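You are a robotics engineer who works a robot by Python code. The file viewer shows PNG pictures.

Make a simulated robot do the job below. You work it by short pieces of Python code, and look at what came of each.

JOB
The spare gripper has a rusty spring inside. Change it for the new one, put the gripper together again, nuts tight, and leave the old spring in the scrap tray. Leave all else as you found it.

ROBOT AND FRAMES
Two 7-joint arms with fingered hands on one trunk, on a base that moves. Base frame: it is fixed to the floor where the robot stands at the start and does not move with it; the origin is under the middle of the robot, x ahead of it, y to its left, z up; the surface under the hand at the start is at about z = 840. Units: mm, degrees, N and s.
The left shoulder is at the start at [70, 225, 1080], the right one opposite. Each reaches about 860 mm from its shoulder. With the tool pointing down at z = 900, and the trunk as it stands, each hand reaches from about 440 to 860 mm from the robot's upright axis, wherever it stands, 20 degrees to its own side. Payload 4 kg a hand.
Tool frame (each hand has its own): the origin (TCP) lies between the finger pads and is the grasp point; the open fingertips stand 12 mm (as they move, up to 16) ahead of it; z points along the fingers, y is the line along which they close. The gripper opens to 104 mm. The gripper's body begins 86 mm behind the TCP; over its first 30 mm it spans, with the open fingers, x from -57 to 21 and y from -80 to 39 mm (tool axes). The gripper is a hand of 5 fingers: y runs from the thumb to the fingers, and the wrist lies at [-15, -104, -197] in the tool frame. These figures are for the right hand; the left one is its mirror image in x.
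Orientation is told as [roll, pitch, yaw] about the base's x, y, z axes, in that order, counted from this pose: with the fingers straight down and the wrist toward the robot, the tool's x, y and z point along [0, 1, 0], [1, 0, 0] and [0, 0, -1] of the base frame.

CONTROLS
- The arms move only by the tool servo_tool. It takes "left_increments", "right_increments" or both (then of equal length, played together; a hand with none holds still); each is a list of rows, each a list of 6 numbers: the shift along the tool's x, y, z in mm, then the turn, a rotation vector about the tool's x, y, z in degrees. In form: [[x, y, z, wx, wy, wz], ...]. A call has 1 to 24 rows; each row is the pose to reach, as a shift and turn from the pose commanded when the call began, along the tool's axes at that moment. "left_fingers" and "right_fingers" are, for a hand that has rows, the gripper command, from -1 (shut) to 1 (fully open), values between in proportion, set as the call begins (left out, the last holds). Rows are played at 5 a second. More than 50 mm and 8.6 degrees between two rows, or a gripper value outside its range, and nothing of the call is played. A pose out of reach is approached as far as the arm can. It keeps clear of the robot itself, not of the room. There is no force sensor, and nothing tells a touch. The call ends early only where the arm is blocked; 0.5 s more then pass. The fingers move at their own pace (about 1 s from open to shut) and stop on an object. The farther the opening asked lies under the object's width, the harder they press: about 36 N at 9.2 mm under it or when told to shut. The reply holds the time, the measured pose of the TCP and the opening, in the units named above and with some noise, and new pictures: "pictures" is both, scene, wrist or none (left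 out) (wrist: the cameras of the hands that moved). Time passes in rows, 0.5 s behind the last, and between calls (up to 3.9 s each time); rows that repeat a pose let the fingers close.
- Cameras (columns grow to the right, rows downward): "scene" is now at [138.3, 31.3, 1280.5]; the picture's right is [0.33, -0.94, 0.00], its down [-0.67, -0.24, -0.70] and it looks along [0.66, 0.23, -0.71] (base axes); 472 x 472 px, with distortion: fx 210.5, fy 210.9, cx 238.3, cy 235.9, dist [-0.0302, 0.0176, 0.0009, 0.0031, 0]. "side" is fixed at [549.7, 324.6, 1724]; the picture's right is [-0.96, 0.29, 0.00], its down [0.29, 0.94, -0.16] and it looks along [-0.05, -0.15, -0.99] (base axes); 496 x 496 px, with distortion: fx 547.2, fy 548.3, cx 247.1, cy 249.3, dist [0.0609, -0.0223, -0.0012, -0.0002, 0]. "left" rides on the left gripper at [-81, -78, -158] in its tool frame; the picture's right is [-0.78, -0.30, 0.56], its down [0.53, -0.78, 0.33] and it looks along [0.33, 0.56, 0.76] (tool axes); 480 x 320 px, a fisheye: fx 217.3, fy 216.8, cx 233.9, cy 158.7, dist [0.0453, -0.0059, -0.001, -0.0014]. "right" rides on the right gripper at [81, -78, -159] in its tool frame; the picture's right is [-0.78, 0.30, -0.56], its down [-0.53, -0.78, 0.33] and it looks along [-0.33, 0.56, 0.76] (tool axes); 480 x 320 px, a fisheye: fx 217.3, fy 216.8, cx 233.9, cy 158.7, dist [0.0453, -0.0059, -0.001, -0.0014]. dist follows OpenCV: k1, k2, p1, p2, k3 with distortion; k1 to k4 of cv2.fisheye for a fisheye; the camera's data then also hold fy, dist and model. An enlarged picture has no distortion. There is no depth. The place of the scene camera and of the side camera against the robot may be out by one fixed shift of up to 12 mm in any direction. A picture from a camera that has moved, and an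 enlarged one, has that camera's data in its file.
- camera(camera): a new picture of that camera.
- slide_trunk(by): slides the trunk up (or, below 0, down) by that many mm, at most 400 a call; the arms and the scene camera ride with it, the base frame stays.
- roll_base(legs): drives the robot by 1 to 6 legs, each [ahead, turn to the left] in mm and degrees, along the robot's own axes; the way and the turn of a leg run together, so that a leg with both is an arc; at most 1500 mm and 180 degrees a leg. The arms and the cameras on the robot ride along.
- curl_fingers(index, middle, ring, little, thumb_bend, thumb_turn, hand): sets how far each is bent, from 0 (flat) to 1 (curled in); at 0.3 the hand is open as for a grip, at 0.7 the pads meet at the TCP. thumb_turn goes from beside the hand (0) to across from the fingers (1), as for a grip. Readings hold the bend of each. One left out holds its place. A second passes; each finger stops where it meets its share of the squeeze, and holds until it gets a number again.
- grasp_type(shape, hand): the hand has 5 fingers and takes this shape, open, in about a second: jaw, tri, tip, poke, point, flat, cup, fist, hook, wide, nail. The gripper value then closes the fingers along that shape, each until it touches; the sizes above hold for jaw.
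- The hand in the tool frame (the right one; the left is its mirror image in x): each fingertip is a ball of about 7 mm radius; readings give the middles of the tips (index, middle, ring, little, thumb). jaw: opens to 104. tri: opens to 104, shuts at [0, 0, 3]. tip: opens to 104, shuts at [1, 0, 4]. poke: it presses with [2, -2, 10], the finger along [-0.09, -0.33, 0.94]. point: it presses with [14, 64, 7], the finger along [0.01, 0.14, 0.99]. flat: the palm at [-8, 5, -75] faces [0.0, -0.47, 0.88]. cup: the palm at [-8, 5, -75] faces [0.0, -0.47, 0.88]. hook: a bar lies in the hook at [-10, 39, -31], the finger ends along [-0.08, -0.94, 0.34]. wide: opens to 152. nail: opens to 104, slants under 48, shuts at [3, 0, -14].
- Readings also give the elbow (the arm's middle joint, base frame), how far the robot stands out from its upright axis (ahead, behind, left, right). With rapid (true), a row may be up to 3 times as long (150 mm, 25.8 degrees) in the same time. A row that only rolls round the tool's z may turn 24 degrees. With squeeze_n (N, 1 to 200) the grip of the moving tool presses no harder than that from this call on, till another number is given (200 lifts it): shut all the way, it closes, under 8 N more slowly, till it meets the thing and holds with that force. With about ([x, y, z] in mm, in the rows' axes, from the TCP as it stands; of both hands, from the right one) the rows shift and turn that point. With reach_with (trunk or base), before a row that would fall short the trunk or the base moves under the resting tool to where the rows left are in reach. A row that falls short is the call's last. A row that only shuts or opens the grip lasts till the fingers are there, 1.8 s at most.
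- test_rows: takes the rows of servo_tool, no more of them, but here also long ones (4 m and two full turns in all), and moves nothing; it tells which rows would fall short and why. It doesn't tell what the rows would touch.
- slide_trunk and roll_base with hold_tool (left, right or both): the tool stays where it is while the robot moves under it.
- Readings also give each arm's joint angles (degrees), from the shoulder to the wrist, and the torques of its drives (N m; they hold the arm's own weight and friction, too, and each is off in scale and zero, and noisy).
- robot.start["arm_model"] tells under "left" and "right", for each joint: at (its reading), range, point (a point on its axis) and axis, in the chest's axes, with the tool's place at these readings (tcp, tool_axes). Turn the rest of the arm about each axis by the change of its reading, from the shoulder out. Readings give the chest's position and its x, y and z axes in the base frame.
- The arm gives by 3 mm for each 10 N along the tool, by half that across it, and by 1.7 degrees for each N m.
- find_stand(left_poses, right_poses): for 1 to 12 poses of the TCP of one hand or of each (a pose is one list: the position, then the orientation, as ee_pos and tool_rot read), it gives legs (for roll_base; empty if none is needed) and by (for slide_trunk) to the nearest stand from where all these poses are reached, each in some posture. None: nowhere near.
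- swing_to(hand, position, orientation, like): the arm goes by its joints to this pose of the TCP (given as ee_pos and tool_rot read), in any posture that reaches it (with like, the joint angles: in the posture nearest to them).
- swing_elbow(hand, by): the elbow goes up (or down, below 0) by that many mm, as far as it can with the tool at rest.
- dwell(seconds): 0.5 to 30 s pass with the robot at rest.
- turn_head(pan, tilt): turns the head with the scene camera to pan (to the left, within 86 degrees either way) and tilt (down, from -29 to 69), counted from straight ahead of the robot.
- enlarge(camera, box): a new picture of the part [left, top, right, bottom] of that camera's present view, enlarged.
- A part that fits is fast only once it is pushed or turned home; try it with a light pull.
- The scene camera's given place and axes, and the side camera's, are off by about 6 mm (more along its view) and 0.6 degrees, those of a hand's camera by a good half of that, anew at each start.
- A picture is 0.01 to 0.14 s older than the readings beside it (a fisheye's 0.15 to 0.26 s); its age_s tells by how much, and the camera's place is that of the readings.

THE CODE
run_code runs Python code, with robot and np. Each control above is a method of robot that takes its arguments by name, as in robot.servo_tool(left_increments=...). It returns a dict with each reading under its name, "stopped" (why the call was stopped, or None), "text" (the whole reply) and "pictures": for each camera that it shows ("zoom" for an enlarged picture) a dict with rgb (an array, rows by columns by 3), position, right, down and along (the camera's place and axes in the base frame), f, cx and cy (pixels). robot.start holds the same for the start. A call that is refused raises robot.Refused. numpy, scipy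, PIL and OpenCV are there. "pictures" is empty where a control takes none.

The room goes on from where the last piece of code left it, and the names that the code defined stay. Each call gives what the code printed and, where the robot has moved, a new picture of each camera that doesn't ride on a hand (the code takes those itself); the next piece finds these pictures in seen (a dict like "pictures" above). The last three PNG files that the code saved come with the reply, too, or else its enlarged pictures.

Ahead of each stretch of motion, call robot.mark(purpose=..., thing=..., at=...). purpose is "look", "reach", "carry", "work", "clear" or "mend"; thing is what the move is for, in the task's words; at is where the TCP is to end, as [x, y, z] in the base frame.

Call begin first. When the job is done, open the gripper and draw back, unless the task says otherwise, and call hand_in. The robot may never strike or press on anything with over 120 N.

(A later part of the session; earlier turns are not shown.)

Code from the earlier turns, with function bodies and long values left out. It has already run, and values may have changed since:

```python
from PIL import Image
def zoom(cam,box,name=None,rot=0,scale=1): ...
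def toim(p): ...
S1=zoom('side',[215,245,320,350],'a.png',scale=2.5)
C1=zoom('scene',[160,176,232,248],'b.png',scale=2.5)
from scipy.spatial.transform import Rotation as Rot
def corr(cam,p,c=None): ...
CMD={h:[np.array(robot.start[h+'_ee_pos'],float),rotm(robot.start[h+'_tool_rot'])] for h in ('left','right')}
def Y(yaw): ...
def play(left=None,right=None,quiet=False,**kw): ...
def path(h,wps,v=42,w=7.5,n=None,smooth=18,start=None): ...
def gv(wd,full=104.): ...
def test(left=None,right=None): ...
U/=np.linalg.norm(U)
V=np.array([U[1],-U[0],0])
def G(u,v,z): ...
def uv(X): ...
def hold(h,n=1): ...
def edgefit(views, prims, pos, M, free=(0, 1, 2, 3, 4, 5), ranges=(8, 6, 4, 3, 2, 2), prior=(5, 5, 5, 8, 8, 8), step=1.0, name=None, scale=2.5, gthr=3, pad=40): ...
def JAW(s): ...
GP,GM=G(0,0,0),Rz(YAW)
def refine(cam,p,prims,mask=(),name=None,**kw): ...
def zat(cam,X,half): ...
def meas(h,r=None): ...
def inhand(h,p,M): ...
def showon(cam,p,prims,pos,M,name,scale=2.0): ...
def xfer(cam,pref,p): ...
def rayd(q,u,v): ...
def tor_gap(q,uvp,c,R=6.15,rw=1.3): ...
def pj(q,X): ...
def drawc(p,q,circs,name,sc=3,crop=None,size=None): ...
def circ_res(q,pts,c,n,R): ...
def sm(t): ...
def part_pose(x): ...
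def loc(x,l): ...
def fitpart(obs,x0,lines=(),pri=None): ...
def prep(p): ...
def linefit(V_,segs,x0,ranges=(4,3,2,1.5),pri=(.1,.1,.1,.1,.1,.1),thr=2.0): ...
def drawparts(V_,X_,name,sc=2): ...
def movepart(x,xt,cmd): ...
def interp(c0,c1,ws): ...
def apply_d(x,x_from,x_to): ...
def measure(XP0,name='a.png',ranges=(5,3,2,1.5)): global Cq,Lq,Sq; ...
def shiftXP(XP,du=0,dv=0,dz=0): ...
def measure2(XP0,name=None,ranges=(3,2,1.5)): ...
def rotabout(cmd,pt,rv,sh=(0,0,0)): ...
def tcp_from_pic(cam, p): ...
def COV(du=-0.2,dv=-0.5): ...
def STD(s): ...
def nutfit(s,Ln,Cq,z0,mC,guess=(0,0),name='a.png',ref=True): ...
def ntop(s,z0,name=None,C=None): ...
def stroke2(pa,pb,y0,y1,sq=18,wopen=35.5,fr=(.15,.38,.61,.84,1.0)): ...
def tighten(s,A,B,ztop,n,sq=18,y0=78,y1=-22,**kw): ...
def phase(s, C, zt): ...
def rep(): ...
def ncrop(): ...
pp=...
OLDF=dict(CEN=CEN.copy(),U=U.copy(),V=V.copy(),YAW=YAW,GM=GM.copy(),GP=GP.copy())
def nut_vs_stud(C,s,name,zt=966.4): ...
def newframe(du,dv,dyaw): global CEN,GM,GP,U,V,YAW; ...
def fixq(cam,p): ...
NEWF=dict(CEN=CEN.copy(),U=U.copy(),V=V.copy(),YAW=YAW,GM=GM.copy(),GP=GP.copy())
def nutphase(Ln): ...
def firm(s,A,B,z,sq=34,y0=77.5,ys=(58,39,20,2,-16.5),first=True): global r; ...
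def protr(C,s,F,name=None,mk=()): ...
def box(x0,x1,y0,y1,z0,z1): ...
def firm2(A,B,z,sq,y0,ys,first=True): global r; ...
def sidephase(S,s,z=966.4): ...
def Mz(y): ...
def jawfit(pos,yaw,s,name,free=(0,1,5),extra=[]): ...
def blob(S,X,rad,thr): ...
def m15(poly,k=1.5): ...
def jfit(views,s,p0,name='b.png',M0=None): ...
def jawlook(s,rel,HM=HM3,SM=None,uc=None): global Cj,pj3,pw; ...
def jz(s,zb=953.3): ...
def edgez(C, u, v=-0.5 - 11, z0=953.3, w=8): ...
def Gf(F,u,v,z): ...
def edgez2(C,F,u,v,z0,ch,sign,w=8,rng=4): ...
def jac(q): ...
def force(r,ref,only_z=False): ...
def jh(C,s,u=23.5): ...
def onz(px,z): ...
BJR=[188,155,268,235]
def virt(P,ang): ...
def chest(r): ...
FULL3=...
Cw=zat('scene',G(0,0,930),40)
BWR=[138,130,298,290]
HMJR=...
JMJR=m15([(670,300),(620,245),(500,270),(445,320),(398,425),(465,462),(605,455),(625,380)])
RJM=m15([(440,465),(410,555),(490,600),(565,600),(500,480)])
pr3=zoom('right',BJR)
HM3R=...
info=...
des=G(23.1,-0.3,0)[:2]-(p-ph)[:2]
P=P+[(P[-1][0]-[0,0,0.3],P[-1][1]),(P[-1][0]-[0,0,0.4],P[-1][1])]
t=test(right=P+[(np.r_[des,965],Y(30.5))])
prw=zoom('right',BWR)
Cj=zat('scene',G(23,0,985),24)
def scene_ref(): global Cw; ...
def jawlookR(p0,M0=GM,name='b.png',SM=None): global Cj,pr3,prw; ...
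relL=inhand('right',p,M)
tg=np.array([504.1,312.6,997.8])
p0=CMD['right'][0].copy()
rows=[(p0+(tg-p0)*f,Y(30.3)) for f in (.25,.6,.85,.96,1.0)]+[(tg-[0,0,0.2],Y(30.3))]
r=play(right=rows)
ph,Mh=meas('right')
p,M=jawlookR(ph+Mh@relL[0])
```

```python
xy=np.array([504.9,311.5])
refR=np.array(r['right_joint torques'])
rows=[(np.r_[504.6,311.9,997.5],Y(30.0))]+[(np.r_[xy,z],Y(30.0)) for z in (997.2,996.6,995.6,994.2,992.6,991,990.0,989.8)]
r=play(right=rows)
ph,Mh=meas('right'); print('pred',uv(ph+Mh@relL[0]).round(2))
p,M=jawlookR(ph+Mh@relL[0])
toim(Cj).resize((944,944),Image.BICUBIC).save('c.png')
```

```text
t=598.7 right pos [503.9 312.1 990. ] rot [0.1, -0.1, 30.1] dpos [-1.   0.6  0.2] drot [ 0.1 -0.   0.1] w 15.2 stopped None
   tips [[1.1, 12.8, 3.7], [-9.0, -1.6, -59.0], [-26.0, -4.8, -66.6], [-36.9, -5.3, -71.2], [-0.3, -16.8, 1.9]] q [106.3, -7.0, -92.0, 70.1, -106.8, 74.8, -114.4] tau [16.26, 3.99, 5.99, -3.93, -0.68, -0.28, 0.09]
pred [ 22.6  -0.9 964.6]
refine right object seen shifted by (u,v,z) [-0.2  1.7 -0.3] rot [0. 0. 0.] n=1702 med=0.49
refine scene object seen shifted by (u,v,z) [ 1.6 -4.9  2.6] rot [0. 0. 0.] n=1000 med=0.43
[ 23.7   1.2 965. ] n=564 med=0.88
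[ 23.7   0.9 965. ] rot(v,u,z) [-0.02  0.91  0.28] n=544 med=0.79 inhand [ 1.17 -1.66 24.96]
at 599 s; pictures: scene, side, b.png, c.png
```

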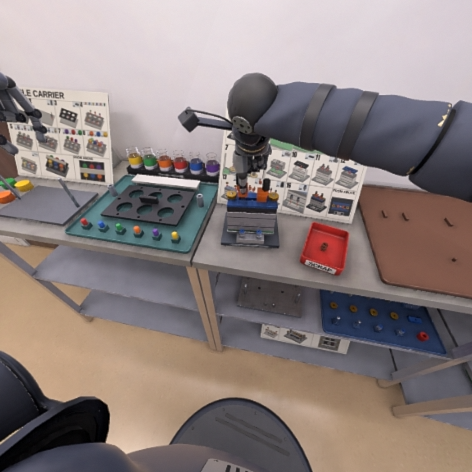

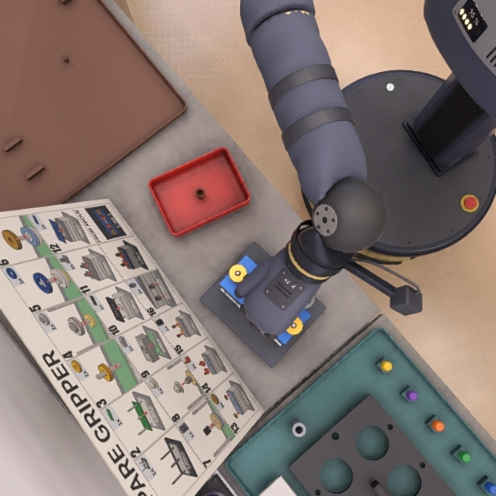

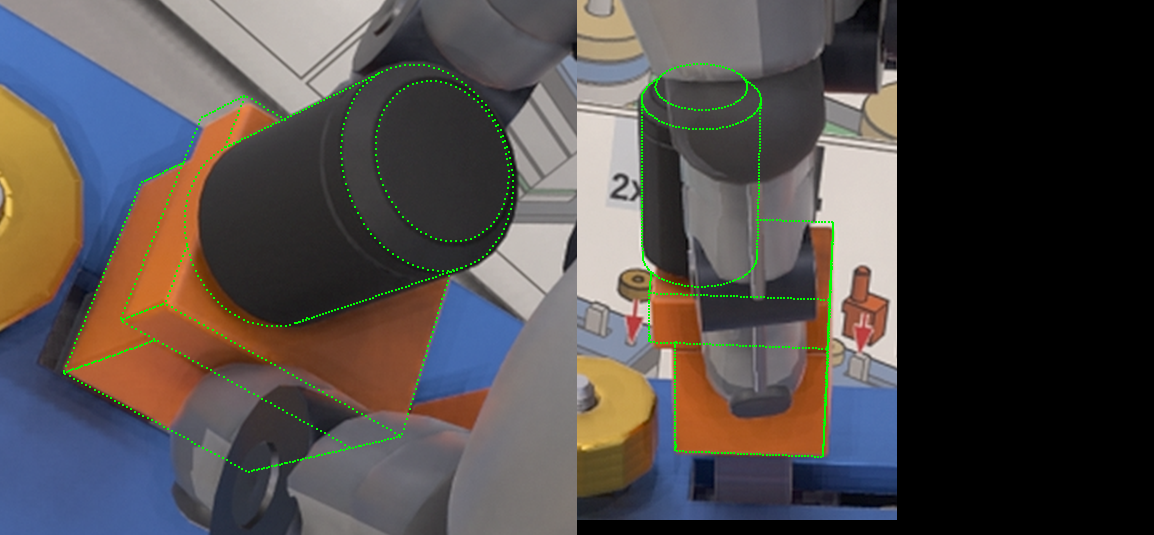

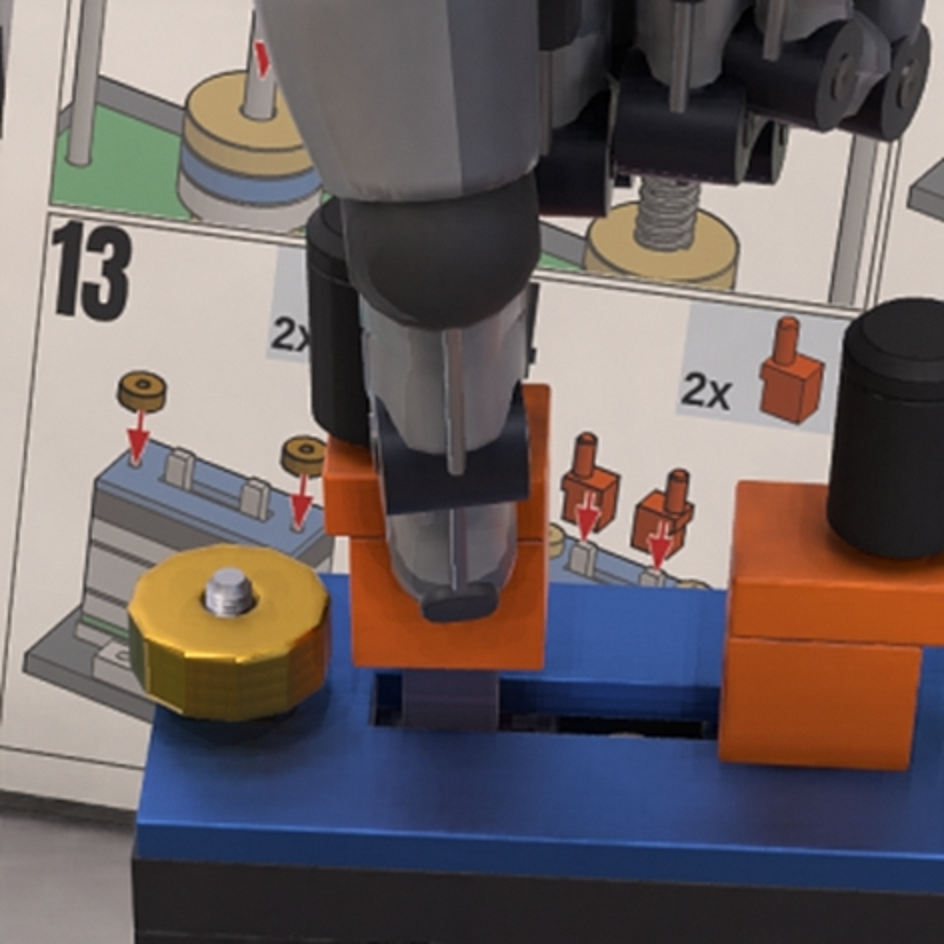

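```python
robot.mark(purpose="work",thing="left jaw (press home on its post)",at=[504.6,311.6,978])
xy4=np.array([504.5,311.7])
rows=[(np.r_[xy4,z],Y(30.2)) for z in (986.5,982.5,978.5,974.5,971,968.5,967.5,967.3)]
r=play(right=rows)
print(np.array(r['right_joint torques'])-refR)
scene_ref(); Cl=zat('scene',G(0,0,975),26); xfer('scene',Cw,Cl); toim(Cl).resize((944,944),Image.BICUBIC).save('a.png')
print('heights (orig 6.2): left',jh(Cl,1),'right',jh(Cl,-1))
```

```text
t=600.3 right pos [503.  313.1 975.3] rot [0.2, -0.6, 30.2] dpos [-1.5  1.4  8. ] drot [ 0.5 -0.4  0. ] w 15.7 stopped None
   tips [[1.1, 12.8, 3.7], [-9.0, -1.6, -59.0], [-26.0, -4.8, -66.6], [-36.9, -5.3, -71.2], [-0.3, -16.8, 1.9]] q [105.1, -6.8, -93.2, 71.2, -108.3, 73.5, -112.8] tau [8.72, 1.76, 1.06, -3.02, 0.56, 0.54, -0.11]
[-7.96 -2.59 -4.99  1.3   1.13  0.73 -0.18]
refine scene object seen shifted by (u,v,z) [ 1.7 -5.   2.7] rot [0. 0. 0.] n=1011 med=0.43
heights (orig 6.2): left 6.24 right 5.98
at 600 s; pictures: scene, side, a.png
```

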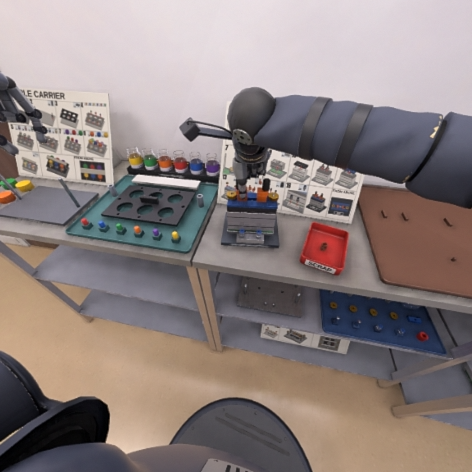

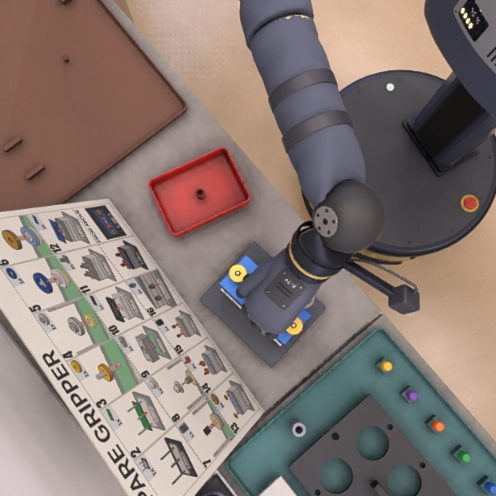

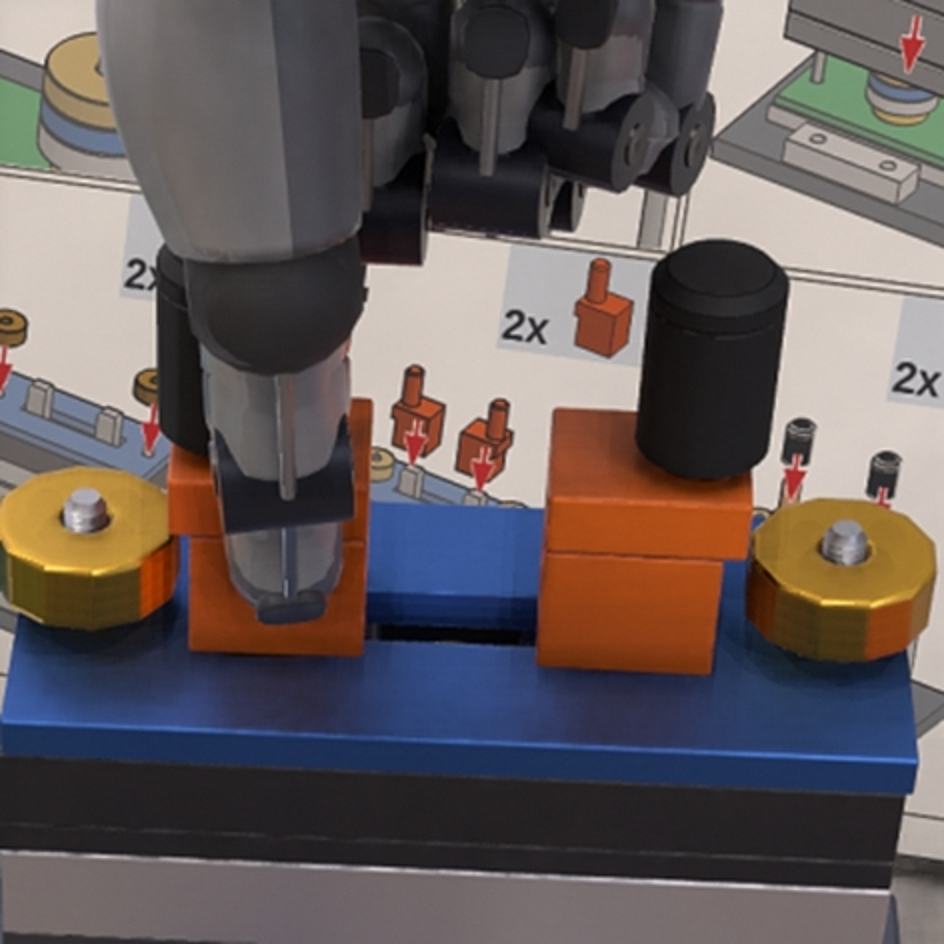

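```python
robot.mark(purpose="clear",thing="left jaw",at=[498,285,1075])
r=play(right=[(np.r_[504.3,311.9,z],Y(30.2)) for z in (972.5,976.8)],quiet=True)
P=path('right',[((504.3,311.9,1025),30.2),((498,285,1075),28)],v=32)
r=play(right=hold('right',2)+P,right_fingers=gv(41))
scene_ref(); Cl=zat('scene',G(0,0,975),28); xfer('scene',Cw,Cl); toim(Cl).resize((944,944),Image.BICUBIC).save('a.png')
print('heights (orig 6.2): left',jh(Cl,1),'right',jh(Cl,-1))
def tipz(C,F,s,uc):
    # top of the black tip (its far rim against the poster) and the orange step line, as heights
    far=edgez2(C,F,s*(uc+8.5),6.2,1009.5,(1,1,1),1,w=1.5,rng=4)
    bot=edgez2(C,F,s*uc,-11.3,954,(1,0,-1),1)
    return round(far-bot,2)
C1q=fixq('scene',dict(C1))
for s in (1,-1): print(s,'tip top over jaw bottom: start',tipz(C1q,OLDF,s,23.7),'now',tipz(Cl,NEWF,s,23.2))
```

```text
t=604.0 right pos [ 497.9  285.  1073.2] rot [0.0, -0.2, 28.3] dpos [-0.1  0.  -1.8] drot [ 0.1 -0.2  0.3] w 41.4 stopped None
   tips [[-0.6, 27.2, 3.2], [-8.5, -4.1, -46.7], [-24.0, -6.9, -55.6], [-36.0, -9.2, -61.6], [0.4, -29.0, 3.6]] q [114.1, -3.7, -86.8, 71.3, -100.8, 81.8, -116.5] tau [15.94, 3.65, 5.86, -4.8, -0.5, -0.15, 0.02]
refine scene object seen shifted by (u,v,z) [ 1.6 -2.9  2. ] rot [0. 0. 0.] n=1064 med=0.50
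heights (orig 6.2): left 6.34 right 6.08
1 tip top over jaw bottom: start 56.52 now 56.26
-1 tip top over jaw bottom: start 56.66 now 56.18
at 604 s; pictures: scene, side, a.png
```

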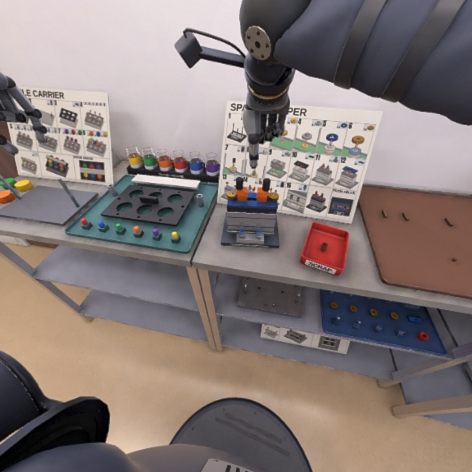

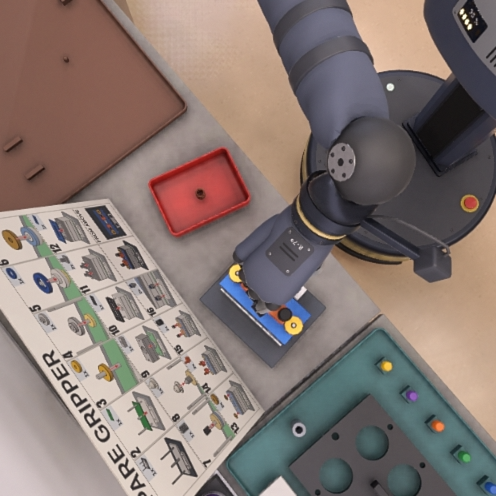

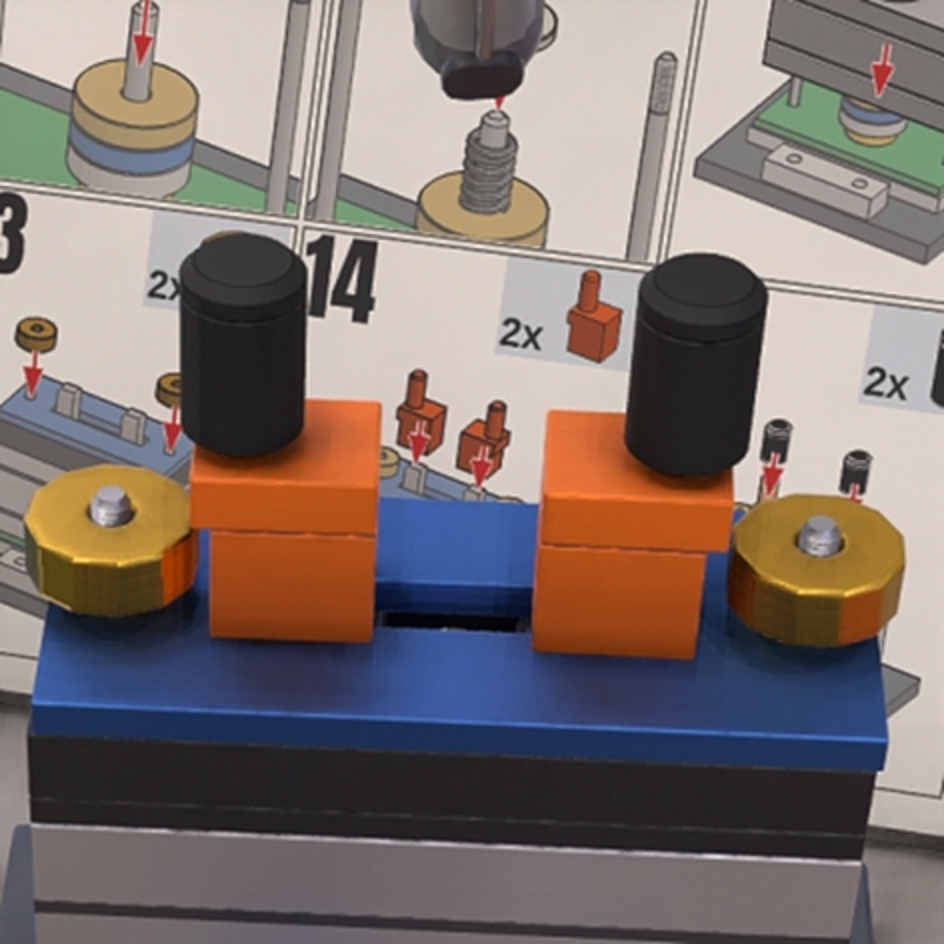

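```python
robot.mark(purpose="clear",thing="spare gripper (hands clear)",at=[490,-130,1120])
P=path('right',[((488,150,1110),24),((490,-130,1120),12)],v=45)
t=test(right=P); assert 'every row is in reach' in t
r=play(left=hold('left',1),right=P,left_fingers=1,right_fingers=1)
Sf=fixq('side',zat('side',G(0,0,960),55))
W=Image.new('RGB',(992,496)); W.paste(toim(S1).resize((496,496)),(0,0)); W.paste(toim(Sf),(496,0)); W.save('a.png')
Cf=zat('scene',G(0,0,930),42)
W=Image.new('RGB',(944,472)); W.paste(toim(C1),(0,0)); W.paste(toim(Cf),(472,0)); W.save('b.png')
s0=robot.start['pictures']['side']; s1=robot.camera(camera='side')['pictures']['side']
W=Image.new('RGB',(992,496)); W.paste(toim(s0),(0,0)); W.paste(toim(s1),(496,0)); W.save('c.png')
```

```text
11 every row is in reach
t=606.8 left pos [ 231.   602.3 1119.8] rot [0.2, 0.1, 24.5] dpos [ 0.4  1.4 -0.2] drot [ 0.1  0.2 -0.1] w 101.5 stopped None
   tips [[0.4, 58.2, 1.9], [9.5, -4.1, -47.3], [25.5, -7.3, -56.3], [36.2, -8.9, -62.0], [0.3, -58.4, 1.6]] q [148.9, 93.1, -98.7, 103.1, 85.8, -104.6, 16.7] tau [4.64, -11.8, 5.47, -0.42, -0.18, 0.76, 0.02]
t=606.8 right pos [ 487.5 -129.1 1119.5] rot [0.2, 0.0, 11.9] dpos [-2.5  0.9 -0.5] drot [ 0.2  0.  -0.1] w 98.8 stopped None
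   tips [[-0.2, 58.1, 1.8], [-8.5, -4.1, -46.7], [-24.0, -6.9, -55.6], [-36.0, -9.2, -61.6], [-0.4, -59.1, 2.3]] q [121.9, 62.0, -78.3, 119.8, -89.3, 98.7, -120.3] tau [9.64, -3.88, 5.2, -5.01, -0.53, -0.14, 0.09]
at 607 s; pictures: scene, side, a.png, b.png, c.png
```

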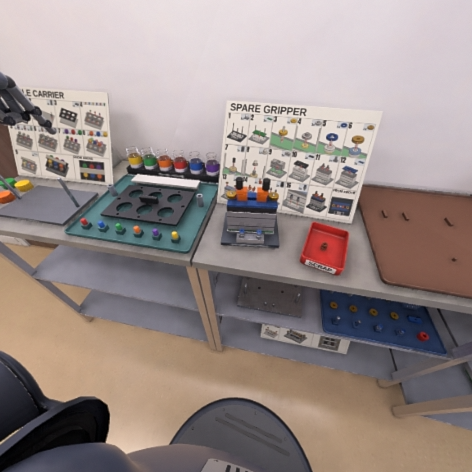

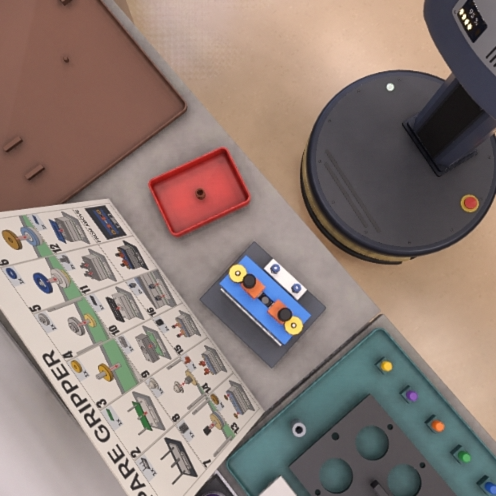

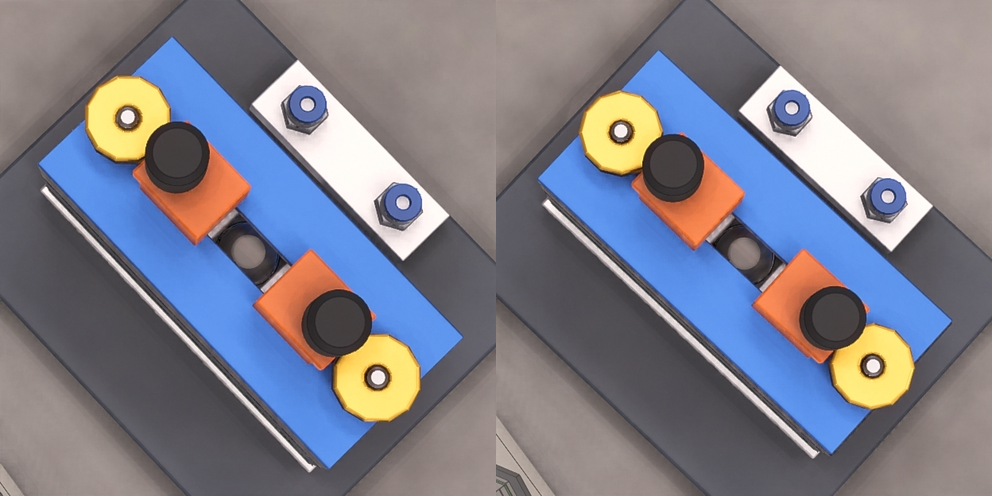

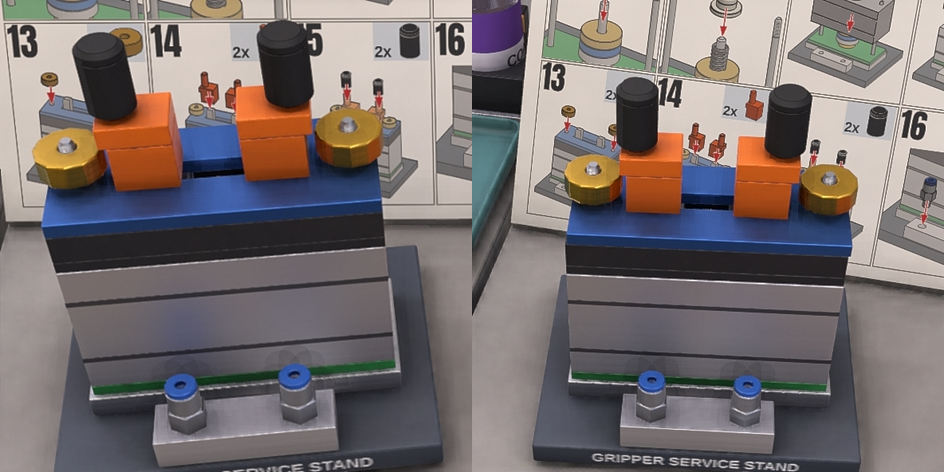

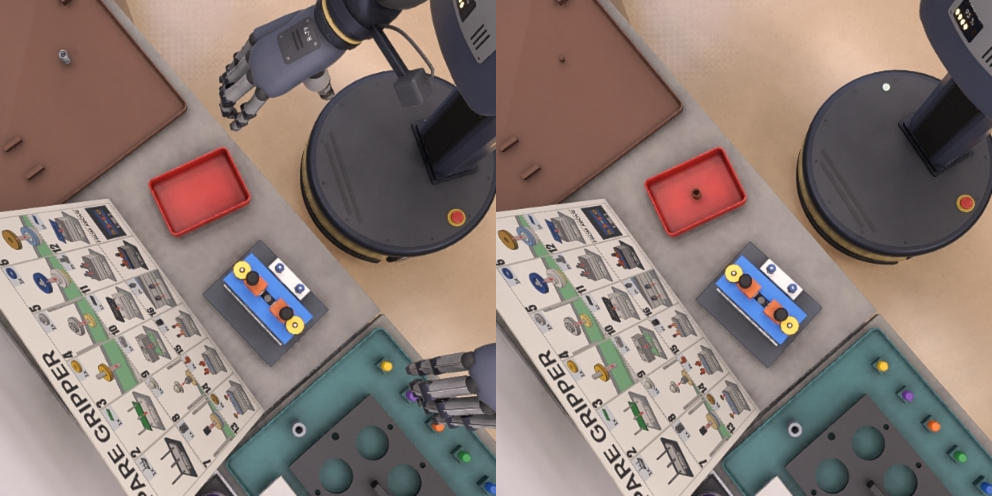

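Request:
hand_in()

```text
Handed in.
```

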